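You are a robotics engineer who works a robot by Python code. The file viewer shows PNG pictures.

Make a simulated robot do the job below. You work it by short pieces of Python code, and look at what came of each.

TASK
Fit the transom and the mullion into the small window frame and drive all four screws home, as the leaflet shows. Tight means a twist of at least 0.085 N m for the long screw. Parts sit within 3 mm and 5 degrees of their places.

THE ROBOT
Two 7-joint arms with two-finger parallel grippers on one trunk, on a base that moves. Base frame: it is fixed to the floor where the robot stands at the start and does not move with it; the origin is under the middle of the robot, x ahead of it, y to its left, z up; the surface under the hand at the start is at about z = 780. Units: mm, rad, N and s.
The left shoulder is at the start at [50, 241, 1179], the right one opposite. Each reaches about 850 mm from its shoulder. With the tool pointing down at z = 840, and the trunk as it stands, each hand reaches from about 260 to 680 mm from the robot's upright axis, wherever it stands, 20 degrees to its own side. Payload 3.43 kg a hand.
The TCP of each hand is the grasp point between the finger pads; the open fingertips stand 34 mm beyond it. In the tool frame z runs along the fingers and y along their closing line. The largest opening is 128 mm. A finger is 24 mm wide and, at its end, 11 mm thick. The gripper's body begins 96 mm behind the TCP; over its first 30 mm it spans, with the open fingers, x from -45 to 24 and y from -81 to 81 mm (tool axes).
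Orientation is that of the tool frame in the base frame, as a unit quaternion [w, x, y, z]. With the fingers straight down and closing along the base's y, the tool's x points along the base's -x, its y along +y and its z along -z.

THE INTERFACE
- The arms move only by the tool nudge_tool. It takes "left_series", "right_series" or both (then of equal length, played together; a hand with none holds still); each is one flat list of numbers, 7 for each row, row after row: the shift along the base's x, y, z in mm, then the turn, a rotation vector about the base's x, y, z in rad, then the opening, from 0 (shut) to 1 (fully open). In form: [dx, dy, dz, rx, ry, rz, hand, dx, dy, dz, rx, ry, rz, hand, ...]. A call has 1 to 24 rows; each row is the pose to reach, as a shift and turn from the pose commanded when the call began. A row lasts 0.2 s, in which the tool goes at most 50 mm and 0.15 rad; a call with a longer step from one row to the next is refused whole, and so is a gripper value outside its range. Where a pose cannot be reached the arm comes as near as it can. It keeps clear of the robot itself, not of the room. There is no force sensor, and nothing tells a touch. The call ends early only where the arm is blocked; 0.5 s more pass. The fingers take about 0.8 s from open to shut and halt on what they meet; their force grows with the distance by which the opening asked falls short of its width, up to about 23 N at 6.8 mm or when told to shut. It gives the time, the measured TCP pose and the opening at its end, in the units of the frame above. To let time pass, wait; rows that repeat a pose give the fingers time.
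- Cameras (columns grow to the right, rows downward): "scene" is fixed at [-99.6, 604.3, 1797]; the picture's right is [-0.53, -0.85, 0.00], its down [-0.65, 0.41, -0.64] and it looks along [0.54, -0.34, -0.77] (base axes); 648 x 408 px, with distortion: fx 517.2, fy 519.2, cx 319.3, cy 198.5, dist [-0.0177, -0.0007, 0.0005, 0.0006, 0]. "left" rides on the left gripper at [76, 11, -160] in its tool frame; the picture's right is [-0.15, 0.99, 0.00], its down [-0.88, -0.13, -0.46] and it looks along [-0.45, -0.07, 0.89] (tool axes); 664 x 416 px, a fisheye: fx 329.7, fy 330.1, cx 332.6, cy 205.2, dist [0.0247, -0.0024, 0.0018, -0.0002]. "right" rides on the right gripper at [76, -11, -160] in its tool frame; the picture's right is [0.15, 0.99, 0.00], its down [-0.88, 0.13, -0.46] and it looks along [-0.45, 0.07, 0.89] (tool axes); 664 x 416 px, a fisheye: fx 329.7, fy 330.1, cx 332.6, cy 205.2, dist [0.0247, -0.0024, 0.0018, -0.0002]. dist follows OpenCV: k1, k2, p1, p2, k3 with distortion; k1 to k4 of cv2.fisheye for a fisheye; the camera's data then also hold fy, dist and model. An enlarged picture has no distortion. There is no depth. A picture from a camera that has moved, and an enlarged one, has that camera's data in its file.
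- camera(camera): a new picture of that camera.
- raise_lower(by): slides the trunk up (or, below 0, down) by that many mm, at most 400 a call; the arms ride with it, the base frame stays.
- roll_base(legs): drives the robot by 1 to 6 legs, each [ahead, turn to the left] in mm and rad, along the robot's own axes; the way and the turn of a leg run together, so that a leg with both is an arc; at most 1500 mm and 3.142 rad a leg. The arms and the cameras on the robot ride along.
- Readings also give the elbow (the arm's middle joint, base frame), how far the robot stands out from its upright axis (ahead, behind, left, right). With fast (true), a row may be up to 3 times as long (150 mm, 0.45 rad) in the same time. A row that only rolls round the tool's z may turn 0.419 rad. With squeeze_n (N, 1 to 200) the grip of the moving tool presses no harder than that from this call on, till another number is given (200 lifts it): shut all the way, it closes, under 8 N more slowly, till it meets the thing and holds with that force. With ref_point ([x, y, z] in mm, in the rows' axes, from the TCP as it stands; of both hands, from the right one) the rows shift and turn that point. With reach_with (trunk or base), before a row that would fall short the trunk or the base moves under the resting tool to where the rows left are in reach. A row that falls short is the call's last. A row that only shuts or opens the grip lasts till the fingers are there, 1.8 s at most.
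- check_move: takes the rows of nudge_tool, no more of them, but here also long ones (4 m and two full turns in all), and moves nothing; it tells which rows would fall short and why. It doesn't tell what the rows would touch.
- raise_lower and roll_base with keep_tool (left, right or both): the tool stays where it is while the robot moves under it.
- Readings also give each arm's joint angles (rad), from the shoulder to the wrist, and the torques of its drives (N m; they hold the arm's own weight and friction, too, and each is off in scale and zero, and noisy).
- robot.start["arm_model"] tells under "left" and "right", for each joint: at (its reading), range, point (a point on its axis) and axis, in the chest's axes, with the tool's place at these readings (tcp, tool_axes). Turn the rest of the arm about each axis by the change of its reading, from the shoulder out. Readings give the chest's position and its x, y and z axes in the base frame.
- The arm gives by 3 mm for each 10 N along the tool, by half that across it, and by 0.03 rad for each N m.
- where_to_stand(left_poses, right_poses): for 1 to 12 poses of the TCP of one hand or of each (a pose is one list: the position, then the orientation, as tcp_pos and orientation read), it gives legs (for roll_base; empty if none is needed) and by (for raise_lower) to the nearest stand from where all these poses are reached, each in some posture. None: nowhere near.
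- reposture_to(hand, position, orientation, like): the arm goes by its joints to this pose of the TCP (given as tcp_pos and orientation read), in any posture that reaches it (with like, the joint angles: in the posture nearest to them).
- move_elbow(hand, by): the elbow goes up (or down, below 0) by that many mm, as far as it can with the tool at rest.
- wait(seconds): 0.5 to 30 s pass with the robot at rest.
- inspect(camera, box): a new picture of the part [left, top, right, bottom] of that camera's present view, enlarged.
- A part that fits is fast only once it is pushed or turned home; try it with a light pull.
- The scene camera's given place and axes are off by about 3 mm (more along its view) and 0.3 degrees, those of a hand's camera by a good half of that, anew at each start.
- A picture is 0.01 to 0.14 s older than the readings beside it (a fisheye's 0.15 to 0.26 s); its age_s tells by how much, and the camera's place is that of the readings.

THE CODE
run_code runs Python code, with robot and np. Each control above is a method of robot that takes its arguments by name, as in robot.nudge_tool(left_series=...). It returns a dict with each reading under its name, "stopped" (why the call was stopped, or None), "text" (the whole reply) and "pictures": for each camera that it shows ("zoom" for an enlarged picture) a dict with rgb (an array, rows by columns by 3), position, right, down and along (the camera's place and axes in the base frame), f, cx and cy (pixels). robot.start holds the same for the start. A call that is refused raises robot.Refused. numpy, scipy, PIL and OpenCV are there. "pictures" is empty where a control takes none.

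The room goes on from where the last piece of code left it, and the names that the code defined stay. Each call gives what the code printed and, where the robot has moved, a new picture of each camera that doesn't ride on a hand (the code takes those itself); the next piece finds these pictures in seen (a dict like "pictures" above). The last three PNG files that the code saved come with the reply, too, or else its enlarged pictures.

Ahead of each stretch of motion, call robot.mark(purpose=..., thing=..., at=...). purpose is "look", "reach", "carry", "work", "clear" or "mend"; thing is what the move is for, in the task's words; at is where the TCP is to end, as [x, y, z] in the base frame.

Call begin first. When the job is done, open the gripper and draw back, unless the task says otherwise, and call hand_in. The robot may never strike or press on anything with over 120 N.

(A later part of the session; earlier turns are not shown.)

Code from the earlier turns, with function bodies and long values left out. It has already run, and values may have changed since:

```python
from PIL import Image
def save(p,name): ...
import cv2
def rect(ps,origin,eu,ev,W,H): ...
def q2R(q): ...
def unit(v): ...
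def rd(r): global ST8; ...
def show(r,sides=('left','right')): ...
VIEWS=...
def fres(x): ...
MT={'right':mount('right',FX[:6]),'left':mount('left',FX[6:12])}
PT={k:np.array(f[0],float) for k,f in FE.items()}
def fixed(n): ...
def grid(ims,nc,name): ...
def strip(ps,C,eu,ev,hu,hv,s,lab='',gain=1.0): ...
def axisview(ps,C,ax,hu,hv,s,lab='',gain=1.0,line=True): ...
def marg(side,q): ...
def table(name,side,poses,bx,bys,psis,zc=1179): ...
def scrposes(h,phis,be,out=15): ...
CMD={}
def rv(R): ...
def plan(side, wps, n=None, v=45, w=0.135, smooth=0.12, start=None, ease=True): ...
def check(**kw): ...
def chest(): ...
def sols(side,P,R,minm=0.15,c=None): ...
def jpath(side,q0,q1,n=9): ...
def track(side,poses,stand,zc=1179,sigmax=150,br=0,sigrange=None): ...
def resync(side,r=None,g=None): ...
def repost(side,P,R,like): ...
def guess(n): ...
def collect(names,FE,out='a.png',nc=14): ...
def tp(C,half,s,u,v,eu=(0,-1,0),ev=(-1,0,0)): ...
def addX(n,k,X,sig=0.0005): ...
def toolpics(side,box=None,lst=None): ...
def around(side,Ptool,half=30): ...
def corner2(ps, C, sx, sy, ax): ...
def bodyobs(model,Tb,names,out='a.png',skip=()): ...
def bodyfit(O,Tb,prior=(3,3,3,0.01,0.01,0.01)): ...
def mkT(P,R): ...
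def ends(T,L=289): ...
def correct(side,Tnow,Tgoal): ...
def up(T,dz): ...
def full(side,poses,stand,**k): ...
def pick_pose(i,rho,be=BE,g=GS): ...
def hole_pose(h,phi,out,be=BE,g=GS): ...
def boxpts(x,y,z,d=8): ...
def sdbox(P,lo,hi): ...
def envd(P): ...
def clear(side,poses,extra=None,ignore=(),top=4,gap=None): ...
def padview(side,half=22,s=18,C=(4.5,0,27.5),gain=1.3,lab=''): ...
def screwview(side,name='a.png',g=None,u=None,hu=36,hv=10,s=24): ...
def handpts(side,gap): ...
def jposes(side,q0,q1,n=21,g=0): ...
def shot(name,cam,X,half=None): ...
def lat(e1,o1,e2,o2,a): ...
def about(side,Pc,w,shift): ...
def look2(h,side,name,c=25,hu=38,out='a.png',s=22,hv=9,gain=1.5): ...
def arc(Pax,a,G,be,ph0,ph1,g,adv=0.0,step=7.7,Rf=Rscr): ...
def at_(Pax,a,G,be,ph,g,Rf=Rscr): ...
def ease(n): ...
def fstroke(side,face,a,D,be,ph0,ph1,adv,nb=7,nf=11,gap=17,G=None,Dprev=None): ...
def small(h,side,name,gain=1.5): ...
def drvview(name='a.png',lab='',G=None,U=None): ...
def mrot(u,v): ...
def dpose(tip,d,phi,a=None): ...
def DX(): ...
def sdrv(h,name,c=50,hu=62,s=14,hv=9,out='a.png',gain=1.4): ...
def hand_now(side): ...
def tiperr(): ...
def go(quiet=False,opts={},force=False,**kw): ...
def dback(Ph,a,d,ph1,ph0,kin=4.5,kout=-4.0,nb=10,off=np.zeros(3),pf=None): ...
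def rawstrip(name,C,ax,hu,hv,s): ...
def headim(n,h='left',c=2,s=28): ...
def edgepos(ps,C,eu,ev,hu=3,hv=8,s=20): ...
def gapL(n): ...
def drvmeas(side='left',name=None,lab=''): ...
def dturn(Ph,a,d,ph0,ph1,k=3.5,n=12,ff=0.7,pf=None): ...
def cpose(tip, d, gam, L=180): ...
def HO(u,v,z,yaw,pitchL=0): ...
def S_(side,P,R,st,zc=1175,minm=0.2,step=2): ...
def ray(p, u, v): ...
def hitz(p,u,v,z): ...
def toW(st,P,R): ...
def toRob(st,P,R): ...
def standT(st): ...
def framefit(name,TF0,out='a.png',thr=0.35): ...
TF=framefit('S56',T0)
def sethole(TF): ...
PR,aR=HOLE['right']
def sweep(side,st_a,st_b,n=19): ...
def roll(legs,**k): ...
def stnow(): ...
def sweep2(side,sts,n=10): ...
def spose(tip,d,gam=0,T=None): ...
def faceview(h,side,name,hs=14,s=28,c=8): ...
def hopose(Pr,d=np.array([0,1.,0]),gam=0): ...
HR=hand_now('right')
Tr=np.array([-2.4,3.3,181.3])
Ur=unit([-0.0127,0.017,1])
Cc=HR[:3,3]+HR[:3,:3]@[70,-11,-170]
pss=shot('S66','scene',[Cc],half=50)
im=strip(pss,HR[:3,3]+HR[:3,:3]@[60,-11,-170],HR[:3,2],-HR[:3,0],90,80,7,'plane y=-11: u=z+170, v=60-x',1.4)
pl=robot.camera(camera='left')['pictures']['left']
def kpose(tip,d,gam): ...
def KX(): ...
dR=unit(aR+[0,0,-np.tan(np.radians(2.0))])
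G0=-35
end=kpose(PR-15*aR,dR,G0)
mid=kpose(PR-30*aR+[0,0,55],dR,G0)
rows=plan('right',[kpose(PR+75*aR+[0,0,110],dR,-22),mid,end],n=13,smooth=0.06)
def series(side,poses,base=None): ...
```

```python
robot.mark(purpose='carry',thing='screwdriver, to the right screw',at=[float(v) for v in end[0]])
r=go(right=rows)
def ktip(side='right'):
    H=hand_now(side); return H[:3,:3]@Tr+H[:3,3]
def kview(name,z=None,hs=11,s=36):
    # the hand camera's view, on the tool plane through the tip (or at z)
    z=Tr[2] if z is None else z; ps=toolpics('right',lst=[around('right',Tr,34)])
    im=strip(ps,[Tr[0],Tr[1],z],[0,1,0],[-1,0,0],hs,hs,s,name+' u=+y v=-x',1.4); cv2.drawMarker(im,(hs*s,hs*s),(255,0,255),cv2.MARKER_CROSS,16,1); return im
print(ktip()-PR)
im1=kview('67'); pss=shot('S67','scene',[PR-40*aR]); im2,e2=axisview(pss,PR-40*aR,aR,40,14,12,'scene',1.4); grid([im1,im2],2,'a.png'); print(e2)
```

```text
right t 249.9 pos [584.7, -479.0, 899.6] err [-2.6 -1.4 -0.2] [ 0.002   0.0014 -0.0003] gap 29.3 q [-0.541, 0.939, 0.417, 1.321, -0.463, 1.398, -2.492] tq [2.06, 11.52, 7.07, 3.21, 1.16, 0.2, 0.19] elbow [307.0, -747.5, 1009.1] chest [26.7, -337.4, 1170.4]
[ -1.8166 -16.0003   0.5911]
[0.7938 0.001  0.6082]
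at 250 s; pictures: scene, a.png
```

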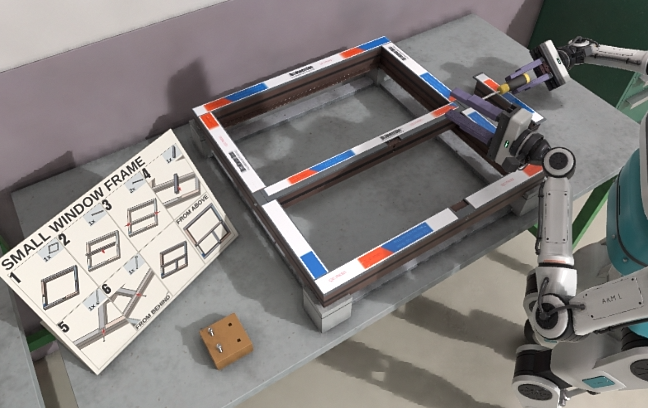

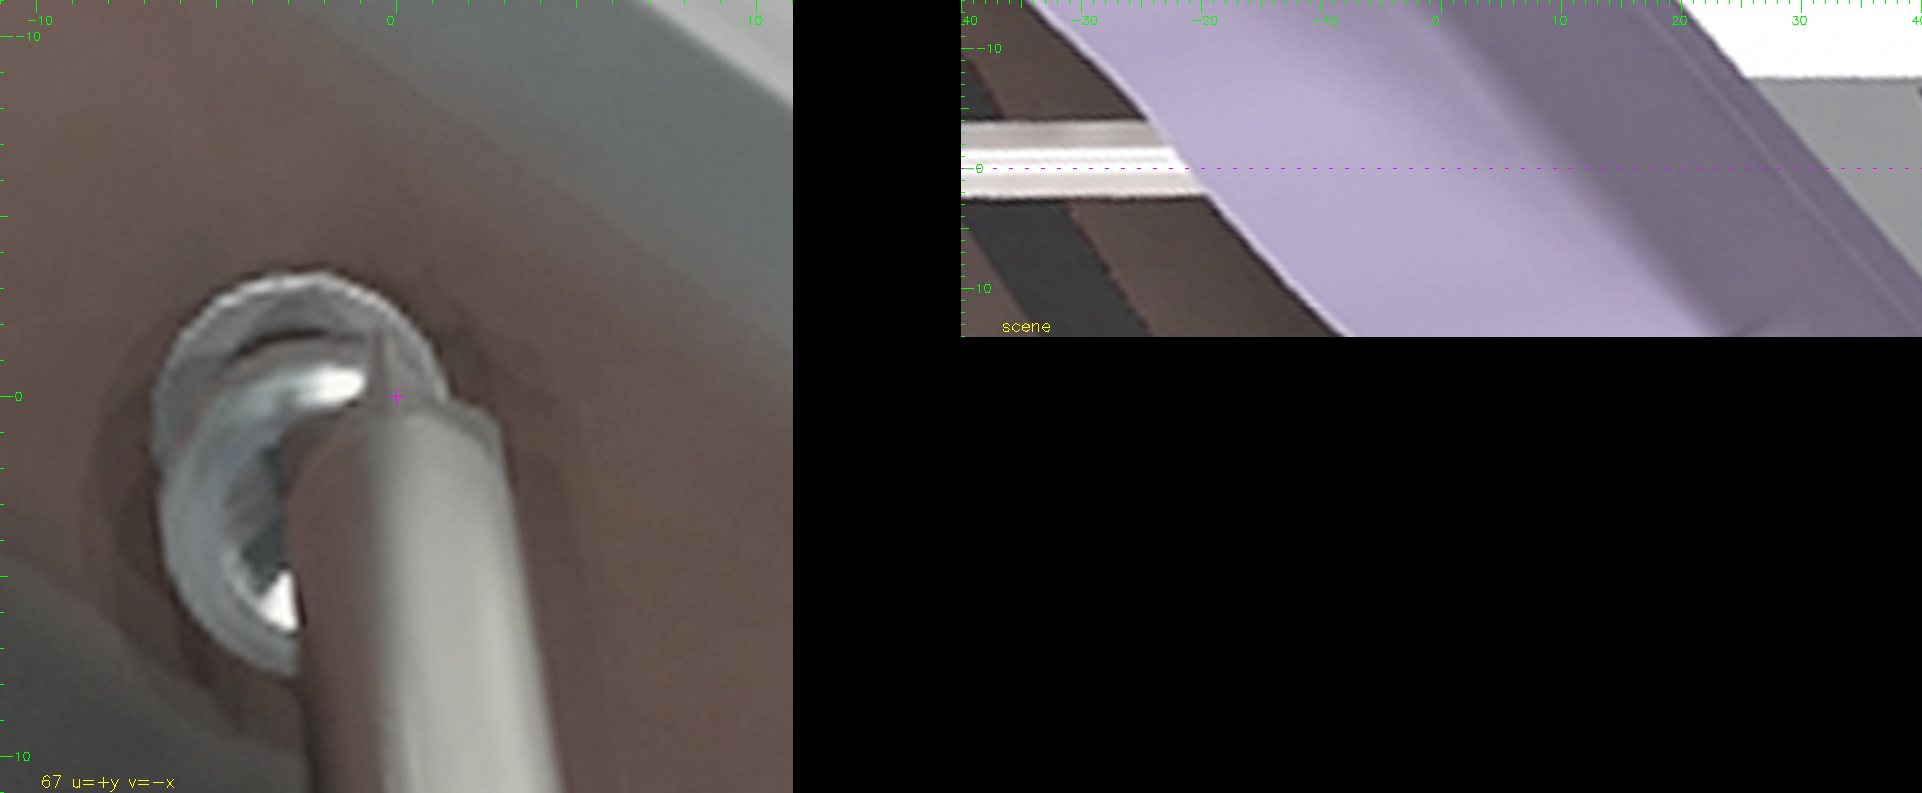

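```python
im1=faceview('right','right','67',hs=14,s=24)
ps=toolpics('right',lst=[around('right',[0,0,130],34),around('right',[0,0,20],50)])
im,ev=axisview(ps,[0,0,110.],[0,0,1.],95,18,9,'right',1.3)
Image.fromarray(im1).save('a.png'); Image.fromarray(im).save('b.png')
H=hand_now('right'); print(np.linalg.inv(H)@np.r_[PR,1], H[:3,:3]); print(VIEWS['R67']['T'], MT['right'])
```

```text
[ -3.5897   4.8786 197.2922   1.    ] [[-0.5723  0.82   -0.0099]
 [ 0.0209  0.0267  0.9994]
 [ 0.8198  0.5717 -0.0324]]
[[   0.7287    0.6137    0.3039  532.7368]
 [   0.0307   -0.4726    0.8808 -637.8331]
 [   0.6842   -0.6324   -0.3632  961.2216]
 [   0.        0.        0.        1.    ]] [[   0.1434   -0.8796   -0.4536   76.9038]
 [   0.9897    0.1278    0.0649  -11.9669]
 [   0.0009   -0.4582    0.8888 -160.5088]
 [   0.        0.        0.        1.    ]]
at 250 s; pictures: a.png, b.png
```

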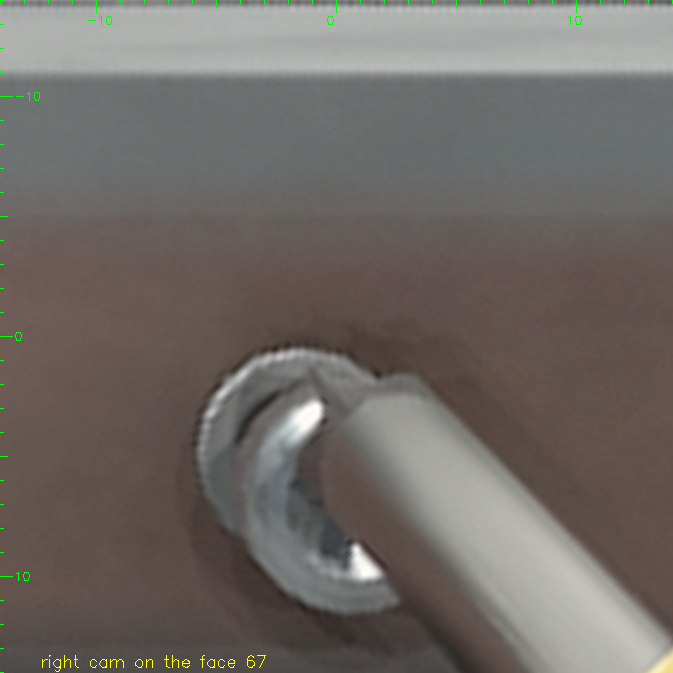

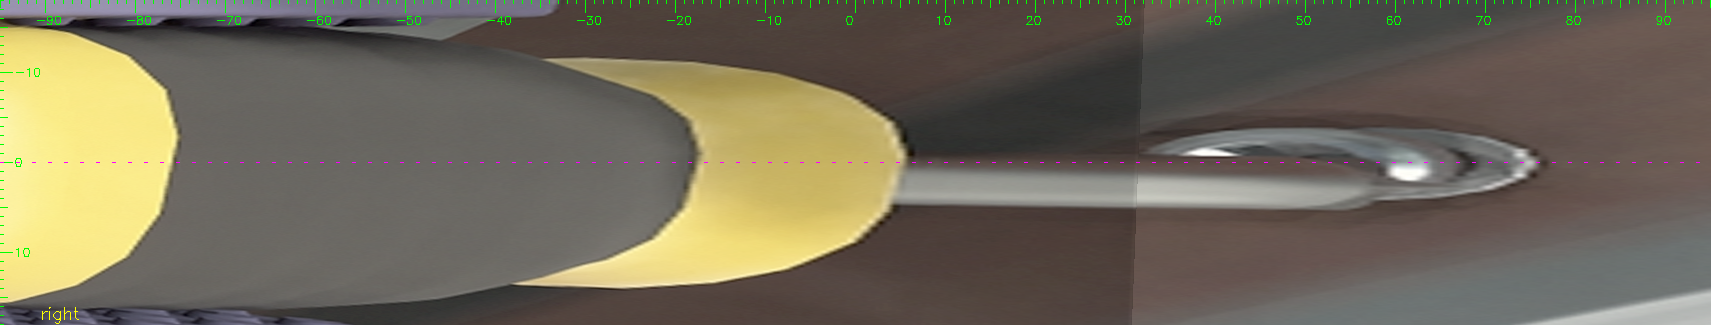

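```python
pts=[PT[k] for k in ('rB1','rb1','rW1','lW1','lB1','fB1','fR1','rR1','lR1')]
shot('S68','scene',pts,half=40); TF2=framefit('S68',TF,out='c.png')
H=hand_now('right'); A0=H[:3,3]+H[:3,:3]@Tr; Az=H[:3,:3]@Ur
pss=shot('S69','scene',[A0-k*Az for k in (60,150,260)]); im2,e=axisview(pss,A0-150*Az,Az,160,40,5.5,'scene',1.2); Image.fromarray(im2).save('a.png'); print(e)
p=robot.camera(camera='right')['pictures']['right']; Image.fromarray(p['rgb']).resize((1328,832),Image.LANCZOS).save('b.png'); print({k:v for k,v in p.items() if k!='rgb'}); print(ST8)
```

```text
dx,dy,yaw [0.0009 0.7929 0.0003] [('rB1', 0.05), ('lW2', 0.06), ('rb1', 0.18), ('lW1', 0.09), ('fW1', 0.03), ('fW2', 0.03), ('lB2', 0.03), ('lB1', 0.02), ('lW4', 0.04), ('fB1', 0.07), ('fR1', 0.1), ('rB2', 0.05), ('fB2', 0.07), ('rW1', 0.21), ('fr2', 0.26), ('fR2', 0.1), ('fr1', 0.24), ('rW2', 2.4), ('lW3', 0.06), ('lR1', 0.16), ('rb2', 0.19)]
[0.7991 0.0109 0.6011]
{'position': array([ 534.2, -637. ,  961.2]), 'right': array([0.7273, 0.0293, 0.6858]), 'down': array([ 0.6157, -0.4695, -0.6329]), 'along': array([ 0.3034,  0.8825, -0.3595]), 'f': 329.7, 'cx': 332.6, 'cy': 205.2, 'fy': 330.1, 'dist': array([ 0.0247, -0.0024,  0.0018, -0.0002]), 'model': 'fisheye', 'age_s': 0.223}
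{'stopped': None, 't': 249.9, 'left_tcp_pos': [480.4, -134.3, 1031.1], 'left_orientation': [0.443, 0.445, 0.549, 0.552], 'left_finger_gap': 50.0, 'left_joint angles': [0.469, 0.072, -1.112, 1.997, 2.47, 1.0, 2.506], 'left_joint torques': [6.41, -3.61, 3.61, 6.36, -0.78, -1.13, -0.13], 'left_elbow': [34.9, -22.4, 896.9], 'right_tcp_pos': [584.7, -479.0, 899.6], 'right_orientation': [-0.325, 0.329, 0.639, 0.615], 'right_finger_gap': 29.3, 'right_joint angles': [-0.541, 0.939, 0.417, 1.321, -0.463, 1.398, -2.492], 'right_joint torques': [2.06, 11.52, 7.07, 3.21, 1.16, 0.2, 0.19], 'right_elbow': [307.0, -747.5, 1009.1], "right joints allow a turn about the tool's z of": [6.109, -0.873], 'trunk travel left (down, up)': [-342.0, 59.0], 'robot x, y, heading': [27.6, -337.8, 0.652], 'stands out': [520.0, 280.0, 314.0, 692.0], 'chest position': [26.7, -337.4, 1170.4], 'chest axes': [[0.7956, 0.6058, -0.0001], [-0.6058, 0.7956, 0.0001], [0.0002, 0.0, 1.0]]}
at 250 s; pictures: c.png, a.png, b.png
```

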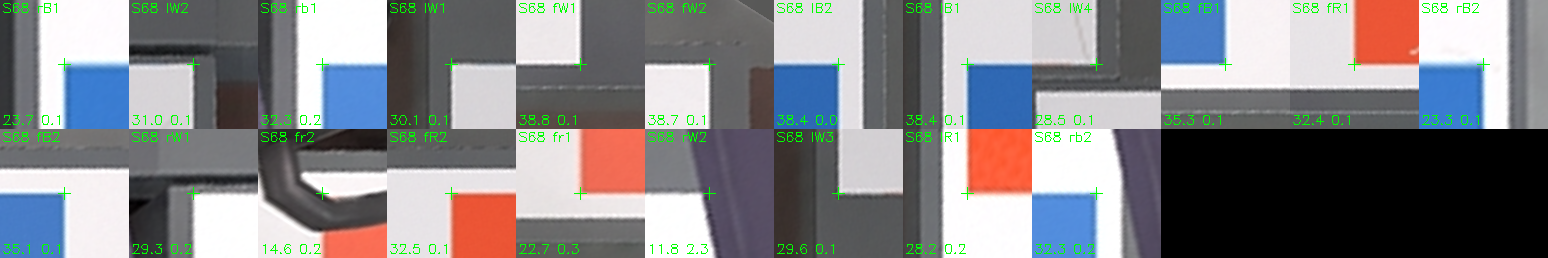

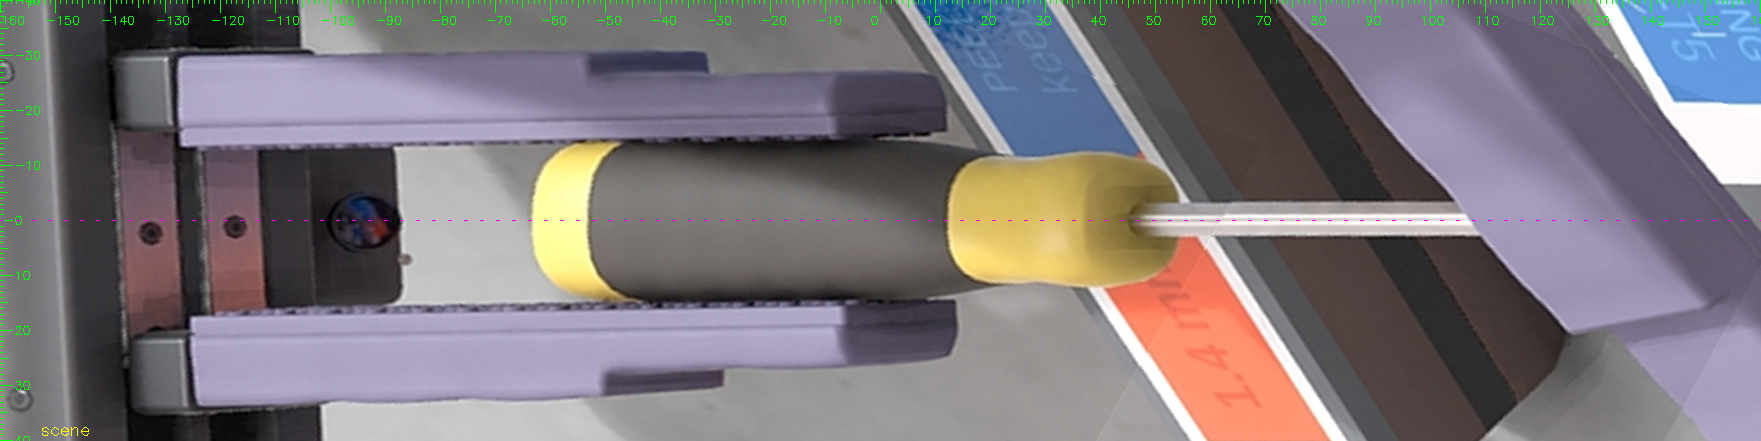

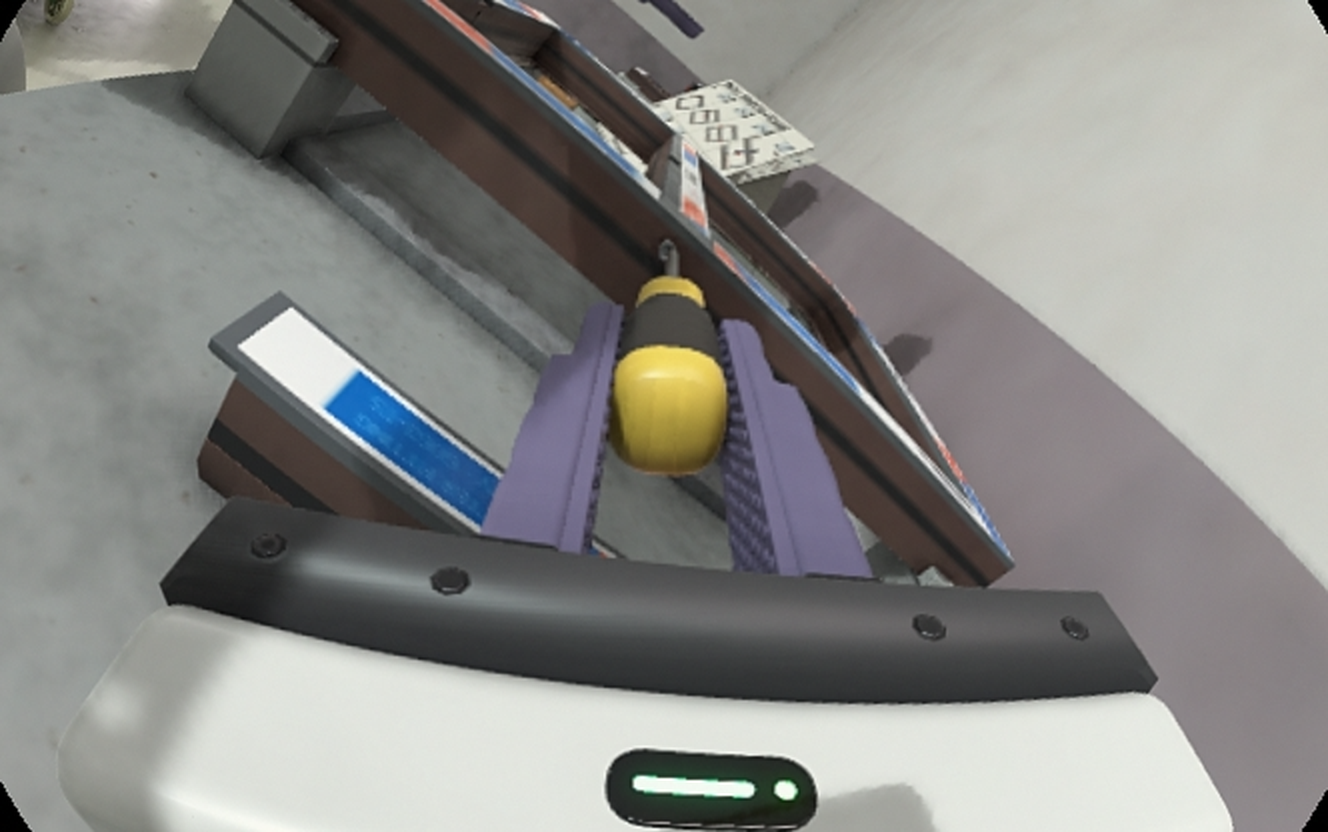

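```python
r=robot.wait(seconds=0.5); rd(r); show(r,('right',)); print(ktip()-PR)
im1=kview('70'); im2=faceview('right','right','70',hs=11,s=36); grid([im1,im2],2,'a.png')
```

```text
t 250.4 stopped None base [27.6, -337.8, 0.652] chest [26.6, -337.3, 1170.4]
right [584.6, -479.0, 900.0] [-0.326, 0.33, 0.639, 0.614] gap 29.3 q [-0.543, 0.941, 0.419, 1.323, -0.463, 1.398, -2.491] tq [2.47, 11.4, 6.79, 3.02, 1.24, 0.29, 0.14] elbow [305.3, -748.0, 1009.4]
[ -2.3615 -16.2972   1.2538]
at 250 s; pictures: scene, a.png
```

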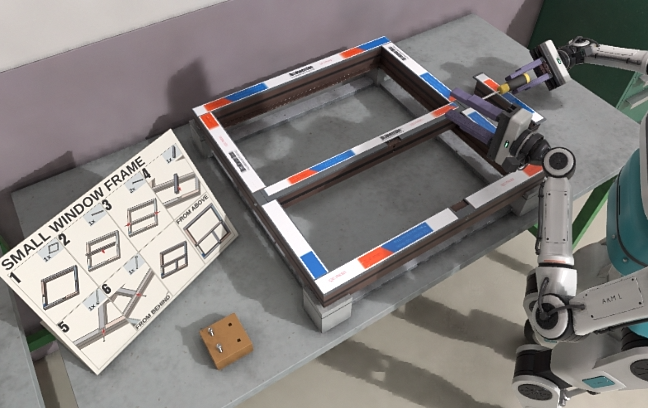

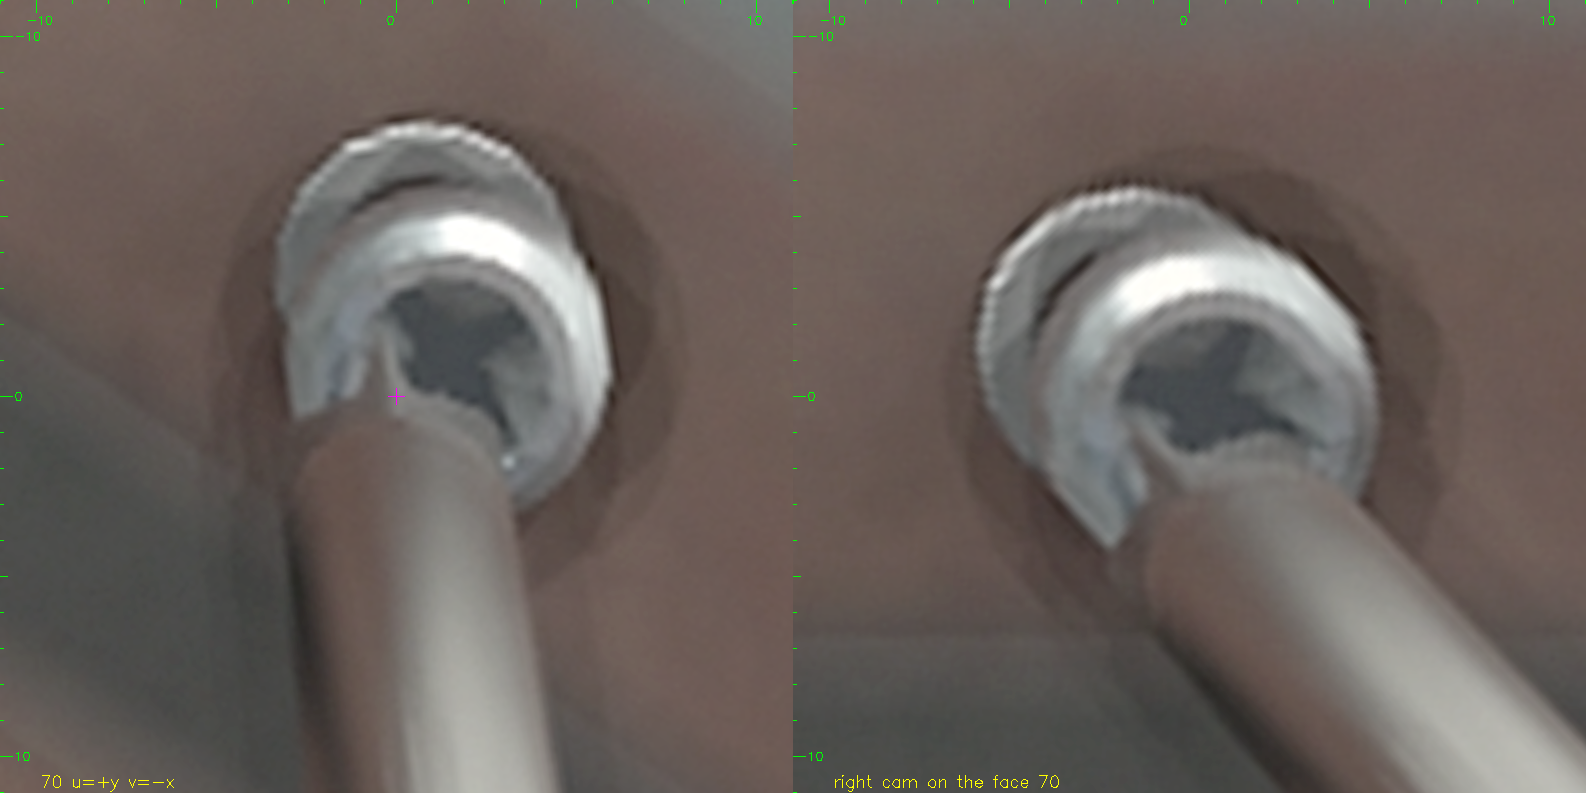

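```python
def settle():
    r=robot.wait(seconds=0.5); rd(r); return r
OFFk=np.array([2.2,0,0.5])
rows=[kpose(PR-k*aR+OFFk*f,dR,g) for k,f,g in ((14,0.6,-15),(12.5,1,5),(11.8,1,16),(11.5,1,18))]
robot.mark(purpose='work',thing='right screw, with the screwdriver',at=[float(v) for v in rows[-1][0]])
r=go(right=rows,opts=dict(fast=True)); print(ktip()-PR)
im1=kview('71'); Image.fromarray(im1).save('a.png')
```

```text
right t 251.6 pos [590.0, -476.2, 903.3] err [-0.4 -2.2  1.2] [ 0.0011 -0.0018  0.0022] gap 29.3 q [-0.63, 1.105, 0.274, 1.318, -0.202, 1.333, -1.735] tq [3.27, 10.35, 6.91, 1.8, 1.09, 0.57, 0.09] elbow [329.8, -762.2, 1050.6] chest [27.2, -337.1, 1170.7]
[  1.9963 -12.9696   2.4211]
at 252 s; pictures: scene, a.png
```

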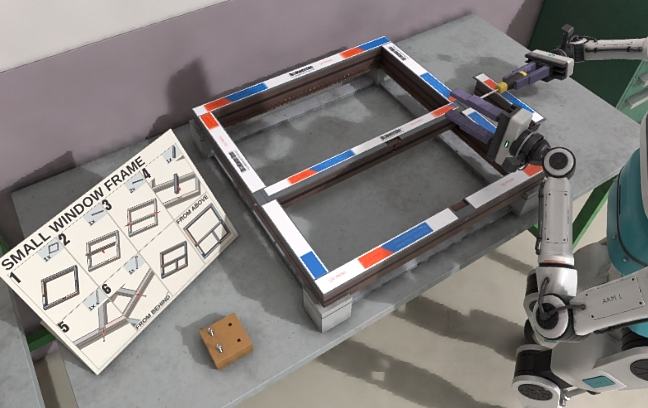

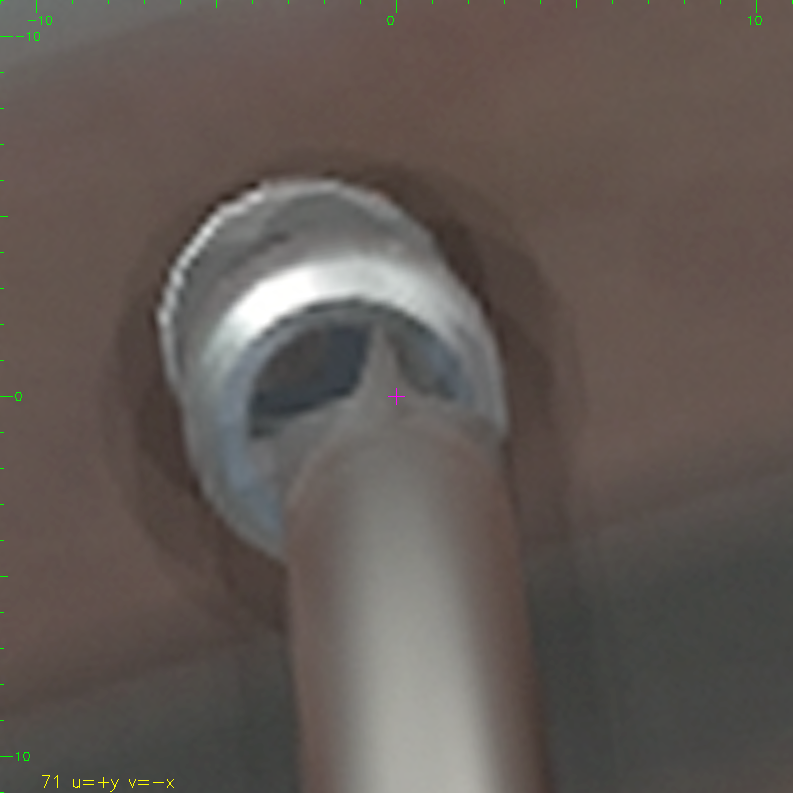

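```python
OFFk=OFFk+np.array([-1.4,0,-0.9])
def kturn(Ph_,a_,d_,g0,g1,k0,k1,off,n=None):
    n=n or int(np.ceil(abs(g1-g0)/24+0.9)); return [kpose(Ph_+(k0+(k1-k0)*s)*a_+off,d_,g0+(g1-g0)*s) for s in ease(n)]
rows=[kpose(PR+k*aR+OFFk,dR,g) for k,g in ((-10.5,18),(-7,19),(-4,22))]+kturn(PR,aR,dR,22,250,-4,-2.8,OFFk)
robot.mark(purpose='work',thing='right screw, with the screwdriver',at=[float(v) for v in rows[-1][0]])
r=go(right=rows,opts=dict(fast=True)); print(ktip()-PR); print(r["right joints allow a turn about the tool's z of"] if "right joints allow a turn about the tool's z of" in r else '')
im1=kview('72'); Image.fromarray(im1).save('a.png')
```

```text
right t 255.0 pos [591.1, -468.7, 899.4] err [ 1.4 -3.3  2.3] [0.0007 0.0038 0.007 ] gap 29.3 q [-0.501, 1.501, -0.393, 1.325, 0.407, 1.353, 1.901] tq [4.44, 12.18, 5.85, 1.16, 0.76, 0.58, 0.18] elbow [399.4, -744.5, 1137.8] chest [25.9, -338.7, 1170.5]
[-0.5016 -6.2301  1.146 ]
[1.047, -5.76]
at 255 s; pictures: scene, a.png
```

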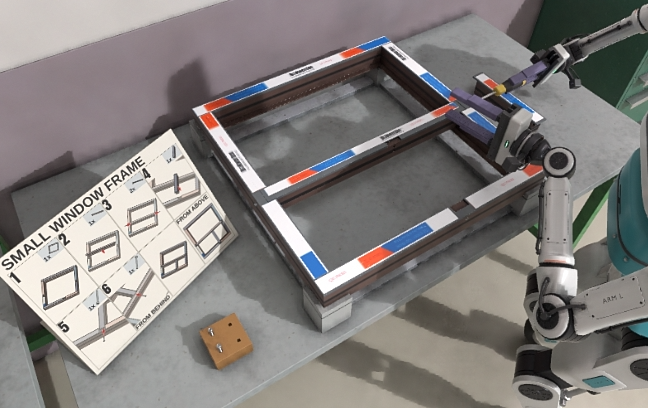

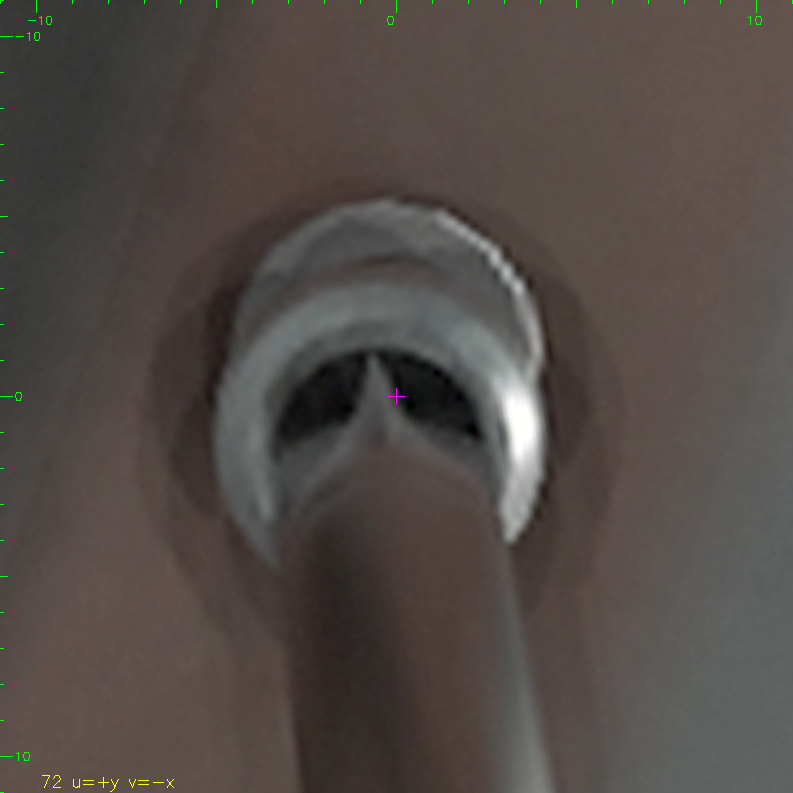

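```python
Tr=np.array([-3.0,3.1,181.3])
def kback(Ph_,a_,d_,g1,g0,kout,off):
    rows=[kpose(Ph_+(kout+2.5)*a_+off,d_,g1-3),kpose(Ph_+kout*a_+off,d_,g1-7)]
    n=int(np.ceil((g1-7-g0-4)/25.0)); rows+=[kpose(Ph_+kout*a_+off,d_,g) for g in np.linspace(g1-7,g0+4,n+1)[1:]]
    return rows+[kpose(Ph_+(kout+0.3)*a_+off,d_,g0)]
rows=kback(PR,aR,dR,250,-29,-10.3,OFFk)
robot.mark(purpose='work',thing='right screw, with the screwdriver',at=[float(v) for v in rows[-1][0]])
r=go(right=rows,opts=dict(fast=True)); print(ktip()-PR)
im1=kview('73'); Image.fromarray(im1).save('a.png')
```

```text
right t 258.2 pos [588.3, -473.5, 900.7] err [ 0.3 -0.9  0.7] [ 0.0003 -0.0001  0.0043] gap 29.3 q [-0.56, 0.993, 0.363, 1.323, -0.386, 1.37, -2.436] tq [3.06, 11.36, 6.5, 2.41, 1.24, 0.35, 0.2] elbow [316.4, -751.4, 1021.1] chest [25.0, -337.1, 1169.0]
[ -0.82   -11.131    0.3999]
at 258 s; pictures: scene, a.png
```

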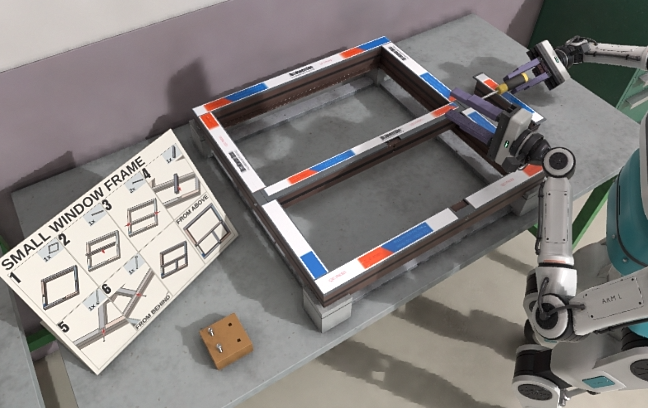

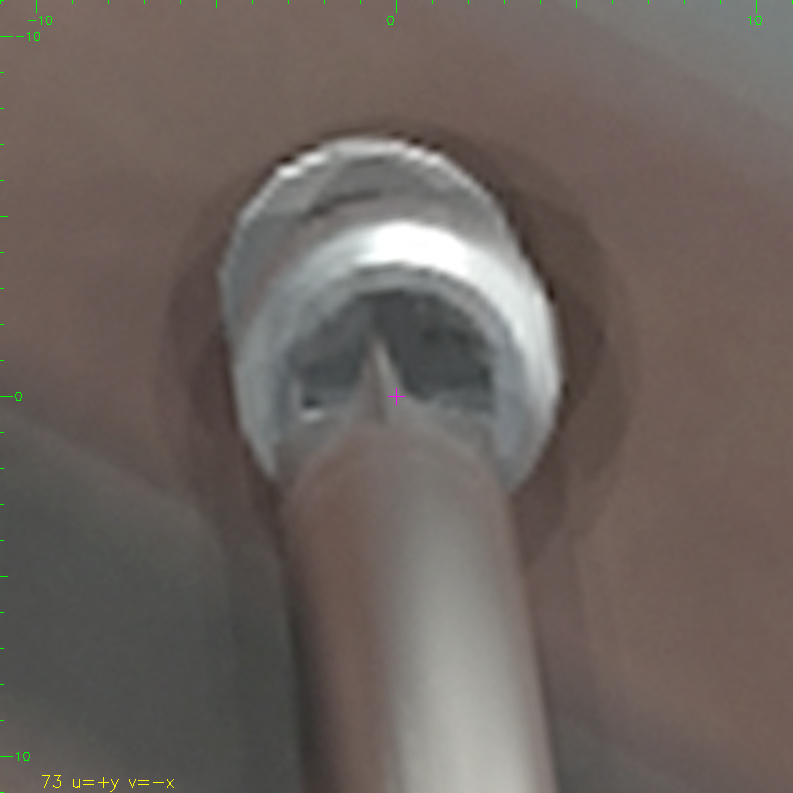

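```python
def kraw(hs=11,s=24):
    ps=toolpics('right',lst=[around('right',Tr,34)]); C=np.array(Tr,float)
    return rect(ps,C-hs*np.array([0,1.,0])+hs*np.array([1.,0,0]),np.array([0,1.,0])/s,np.array([-1.,0,0])/s,2*hs*s+1,2*hs*s+1)
def ktempl(im,c,s=24,hs=11):
    g=im.astype(np.float32).mean(2); x0,x1,y0,y1=[int((v+hs)*s) for v in (c[0]-4.9,c[0]+4.9,c[1]-5.0,c[1]+1.0)]
    yy,xx=np.mgrid[y0:y1,x0:x1]; rr=np.hypot(xx/s-hs-c[0],yy/s-hs-c[1]); m=((rr>2.6)&(rr<4.7)).astype(np.float32)
    return g[y0:y1,x0:x1].copy(),m,(x0,y0),c
def kmatch(im,TP,s=24):
    t,m,(x0,y0),c=TP; g=im.astype(np.float32).mean(2); w=int(3.5*s)
    sub=g[y0-w:y0+t.shape[0]+w,x0-w:x0+t.shape[1]+w]; res=cv2.matchTemplate(sub,t,cv2.TM_CCOEFF_NORMED,mask=m); _,mx,_,(ix,iy)=cv2.minMaxLoc(res)
    return np.array([c[0]+(ix-w)/s,c[1]+(iy-w)/s]),mx
TP=ktempl(kraw(),(0.0,-0.3)); CREF=np.array([-0.3,-0.3])   # where the head's centre should show
def kloop(Ph_,a_,d_,kf,off,nmax,g0=-29,g1=250,corr=np.zeros(3),push=3.4):
    ims=[]
    for i in range(nmax):
        o=off+corr; kin=kf+3.1+push
        rows=[kpose(Ph_+(kf+2.3)*a_+o,d_,g0),kpose(Ph_+kin*a_+o,d_,g0+4)]+kturn(Ph_,a_,d_,g0+4,g1,kin,kin+1.1,off)
        robot.mark(purpose='work',thing='screw, with the screwdriver',at=[float(v) for v in rows[-1][0]])
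        r=go(right=rows,opts=dict(fast=True),quiet=True); kf+=1.125; t1=ktip()-Ph_; lag=-rv(q2R(r['right_orientation'])@CMD['right'][1].T)@a_
        print('stroke',i,'tip',np.round(t1,1),'k',round(t1@a_,2),'expected',round(kf+3.1,2),'lag',round(lag,4),'tq7',r['right_joint torques'][6],'gap',r['right_finger_gap'],'q',r['right_joint angles'])
        ims.append(kview('s%d'%i,hs=8,s=26))
        if r['stopped'] or lag>0.012 or abs(t1@a_-kf-3.1)>1.8: print('stop'); break
        r=go(right=kback(Ph_,a_,d_,g1,g0,kf-1.0,off),opts=dict(fast=True),quiet=True)
        c,mx=kmatch(kraw(),TP); e=c-CREF; ims.append(kview('b%d'%i,hs=8,s=26)); R=CMD['right'][1]; corr=R[:,1]*e[0]-R[:,0]*e[1]
        print('   back: head at',np.round(c,2),round(mx,2),'corr',np.round(corr,2),'k',round((ktip()-Ph_)@a_,1))
        if r['stopped'] or mx<0.6 or np.linalg.norm(e)>2.0: print('stop'); break
    grid(ims,4,'a.png'); return kf,corr
kf,corr=kloop(PR,aR,dR,-9.3,OFFk,4)
```

```text
stroke 0 tip [-1.4 -5.1  1.7] k -5.12 expected -5.08 lag 0.0051 tq7 0.16 gap 29.3 q [-0.546, 1.508, -0.351, 1.335, 0.414, 1.351, 1.89]
   back: head at [-0.38 -0.92] 0.98 corr [-0.37  0.01  0.51] k -10.3
stroke 1 tip [-1.  -3.5  1.1] k -3.5 expected -3.95 lag -0.0051 tq7 0.15 gap 29.2 q [-0.459, 1.508, -0.447, 1.335, 0.417, 1.346, 1.89]
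   back: head at [-0.92 -0.09] 0.98 corr [-0.44 -0.02 -0.48] k -9.3
stroke 2 tip [-2.2 -2.7  1.5] k -2.7 expected -2.83 lag -0.0024 tq7 0.17 gap 29.2 q [-0.464, 1.515, -0.438, 1.339, 0.419, 1.347, 1.892]
   back: head at [-1.46 -0.09] 0.98 corr [-0.91 -0.03 -0.74] k -7.5
stroke 3 tip [-2.2 -1.3  0.5] k -1.32 expected -1.7 lag -0.0007 tq7 0.16 gap 29.2 q [-0.414, 1.508, -0.489, 1.337, 0.417, 1.344, 1.888]
   back: head at [-1.17 -0.55] 0.97 corr [-0.88 -0.02 -0.2 ] k -6.4
at 285 s; pictures: scene, a.png
```

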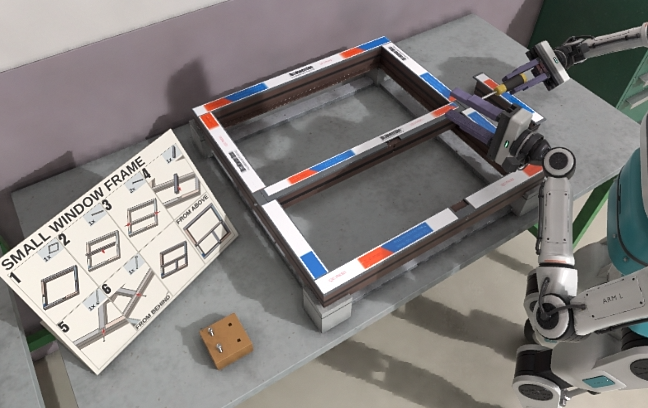

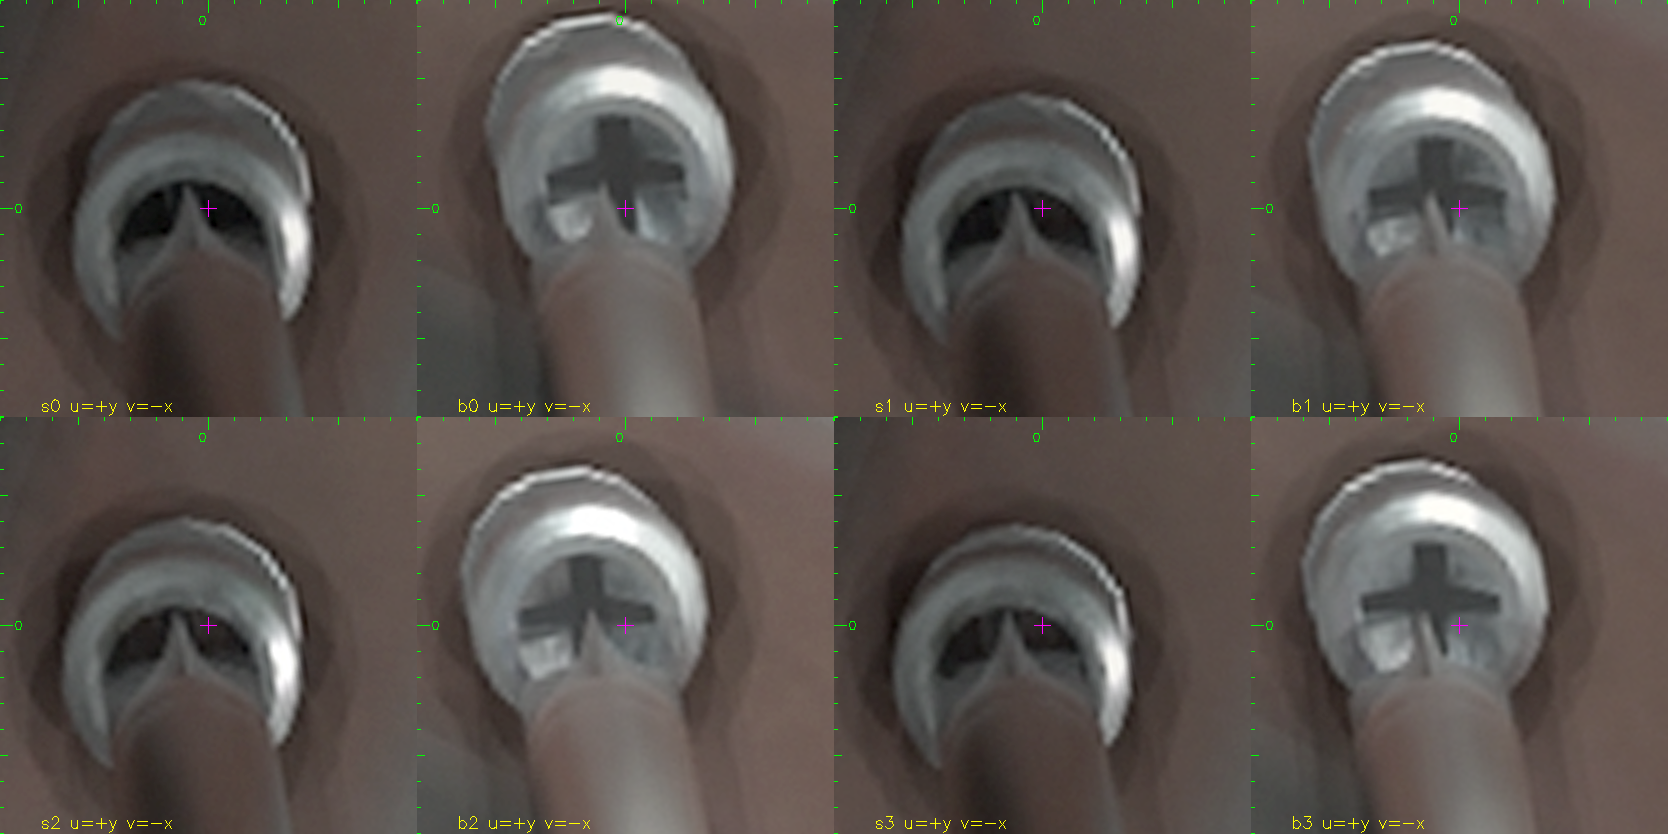

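```python
Tr=np.array([-4.0,2.0,181.3]); R=CMD['right'][1]; corr=0.25*R[:,0]-0.9*R[:,1]; kin=-4.7+3.1+3.4
LOG=[]
def kstate(g,Ph_,a_):
    H=hand_now('right'); lag=-rv(H[:3,:3]@CMD['right'][1].T)@a_; t=H[:3,:3]@Tr+H[:3,3]-Ph_
    LOG.append((g,lag,ST8['right_joint torques'][6])); print('gam',g,'lag',round(lag,4),'tq7',ST8['right_joint torques'][6],'gap',ST8['right_finger_gap'],'tip',np.round(t,1)); return lag,ST8['right_joint torques'][6]
rows=[kpose(PR-2.4*aR+OFFk+corr,dR,-29),kpose(PR+kin*aR+OFFk+corr,dR,-25)]+kturn(PR,aR,dR,-25,110,kin,kin+0.5,OFFk)
robot.mark(purpose='work',thing='right screw, with the screwdriver',at=[float(v) for v in rows[-1][0]])
r=go(right=rows,opts=dict(fast=True),quiet=True); g=110; lag,tq=kstate(g,PR,aR); ims=[kview(str(g),hs=8,s=26)]; kin+=0.5
while g<250 and tq<0.33 and lag<0.012:
    r=go(right=kturn(PR,aR,dR,g,g+35,kin,kin,OFFk,n=2),opts=dict(fast=True),quiet=True); g+=35; lag,tq=kstate(g,PR,aR); ims.append(kview(str(g),hs=8,s=26))
grid(ims,5,'a.png')
```

```text
gam 110 lag -0.0077 tq7 0.15 gap 29.2 tip [ 0.5 -1.1  0.3]
gam 145 lag -0.0011 tq7 0.17 gap 29.2 tip [-0.2 -0.6 -0.1]
gam 180 lag -0.0024 tq7 0.13 gap 29.2 tip [-0.2 -0.4 -0. ]
gam 215 lag -0.004 tq7 0.19 gap 29.2 tip [-0.4 -0.5  0.5]
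gam 250 lag -0.0026 tq7 0.2 gap 29.2 tip [-1.2 -0.3  0.9]
at 290 s; pictures: scene
```

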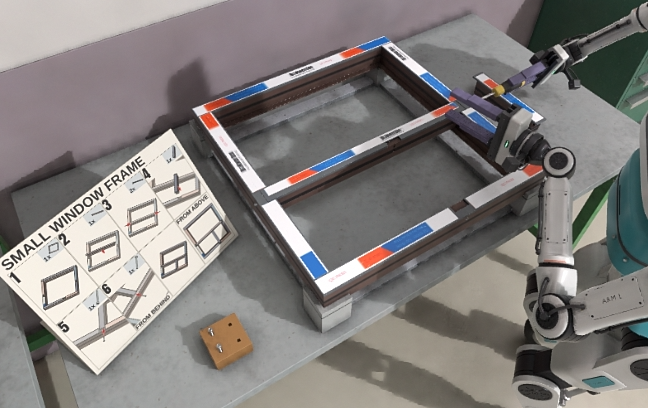

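```python
r=go(right=kback(PR,aR,dR,250,-29,-4.7,OFFk),opts=dict(fast=True)); print(ktip()-PR)
c,mx=kmatch(kraw(),TP); print(c,mx)
ims.append(kview('back',hs=8,s=26)); grid(ims,3,'a.png')
def gapLT(n):
    ps=fixed(n); dy=TF[1,3]+TF[1,0]*590+0.9
    t=307.9+dy+edgepos(ps,[594.5,307.9+dy,909.9],[0,1,0],[1,0,0]); r1=300.6+dy+edgepos(ps,[560,300.6+dy,909.9],[0,1,0],[1,0,0],2,5); r2=300.6+dy+edgepos(ps,[620,300.6+dy,909.9],[0,1,0],[1,0,0],2,5)
    return round(float(t),2),round(float(r1+r2)/2,2),round(float(t-(r1+r2)/2),2)
shot('S74','scene',[[590,320,905]]); print(gapLT('S54'),gapLT('S74'))
```

```text
right t 293.4 pos [587.4, -467.9, 901.7] err [-0.9 -1.   0.9] [ 0.0019 -0.0046 -0.0056] gap 29.2 q [-0.744, 1.328, 0.075, 1.34, 0.154, 1.304, -2.803] tq [3.51, 10.52, 6.47, 0.8, 1.05, 0.77, 0.19] elbow [365.9, -759.0, 1103.3] chest [27.1, -335.8, 1170.9]
[ 1.8782 -4.9458  1.1701]
[-1.3333 -0.8417] 0.9489544630050659
(309.91, 302.39, 7.53) (309.89, 302.35, 7.54)
at 293 s; pictures: scene, a.png
```

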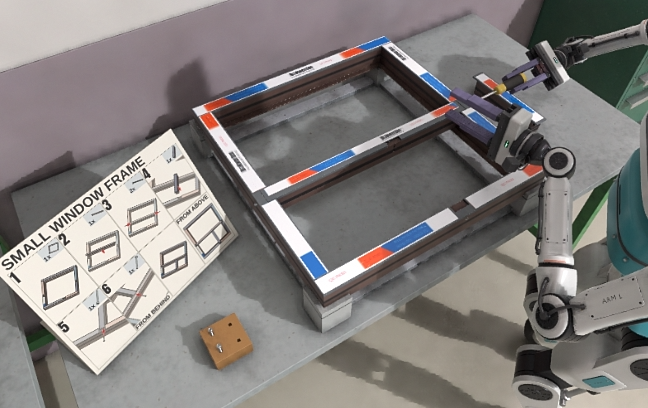

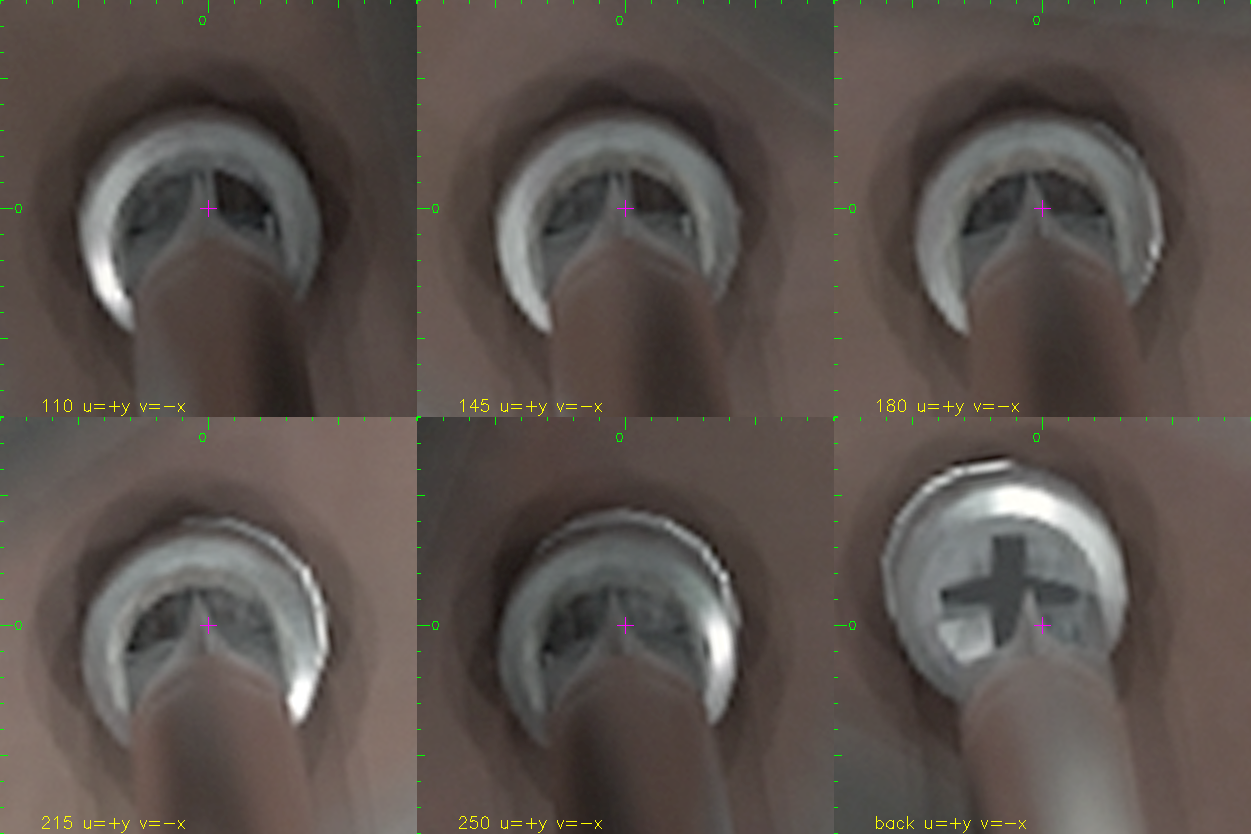

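```python
R=CMD['right'][1]; corr=0.85*R[:,0]-1.1*R[:,1]; kin=-0.4+3.6
rows=[kpose(PR-1.6*aR+OFFk+corr,dR,-29),kpose(PR+kin*aR+OFFk+corr,dR,-25)]+kturn(PR,aR,dR,-25,20,kin,kin,OFFk+corr*0.5,n=3)
robot.mark(purpose='work',thing='right screw, with the screwdriver',at=[float(v) for v in rows[-1][0]])
r=go(right=rows,opts=dict(fast=True),quiet=True); g=20; lag,tq=kstate(g,PR,aR); ims=[kview(str(g),hs=8,s=26)]
while g<250 and abs(tq-0.16)<0.14 and lag<0.010:
    r=go(right=kturn(PR,aR,dR,g,g+24,kin,kin,OFFk,n=2),opts=dict(fast=True),quiet=True); g+=24; lag,tq=kstate(g,PR,aR); ims.append(kview(str(g),hs=8,s=26))
grid(ims[-8:],4,'a.png')
```

```text
gam 20 lag 0.0041 tq7 0.23 gap 29.2 tip [0.2 0.2 0.4]
gam 44 lag 0.0066 tq7 0.21 gap 29.2 tip [ 0.8 -0.   0.3]
gam 68 lag 0.004 tq7 0.23 gap 29.2 tip [ 0.2 -0.3 -0. ]
gam 92 lag 0.0012 tq7 0.27 gap 29.2 tip [ 0.4 -0.1  0. ]
gam 116 lag 0.0062 tq7 0.31 gap 29.2 tip [ 0.4  0.3 -0.3]
at 298 s; pictures: scene, a.png
```

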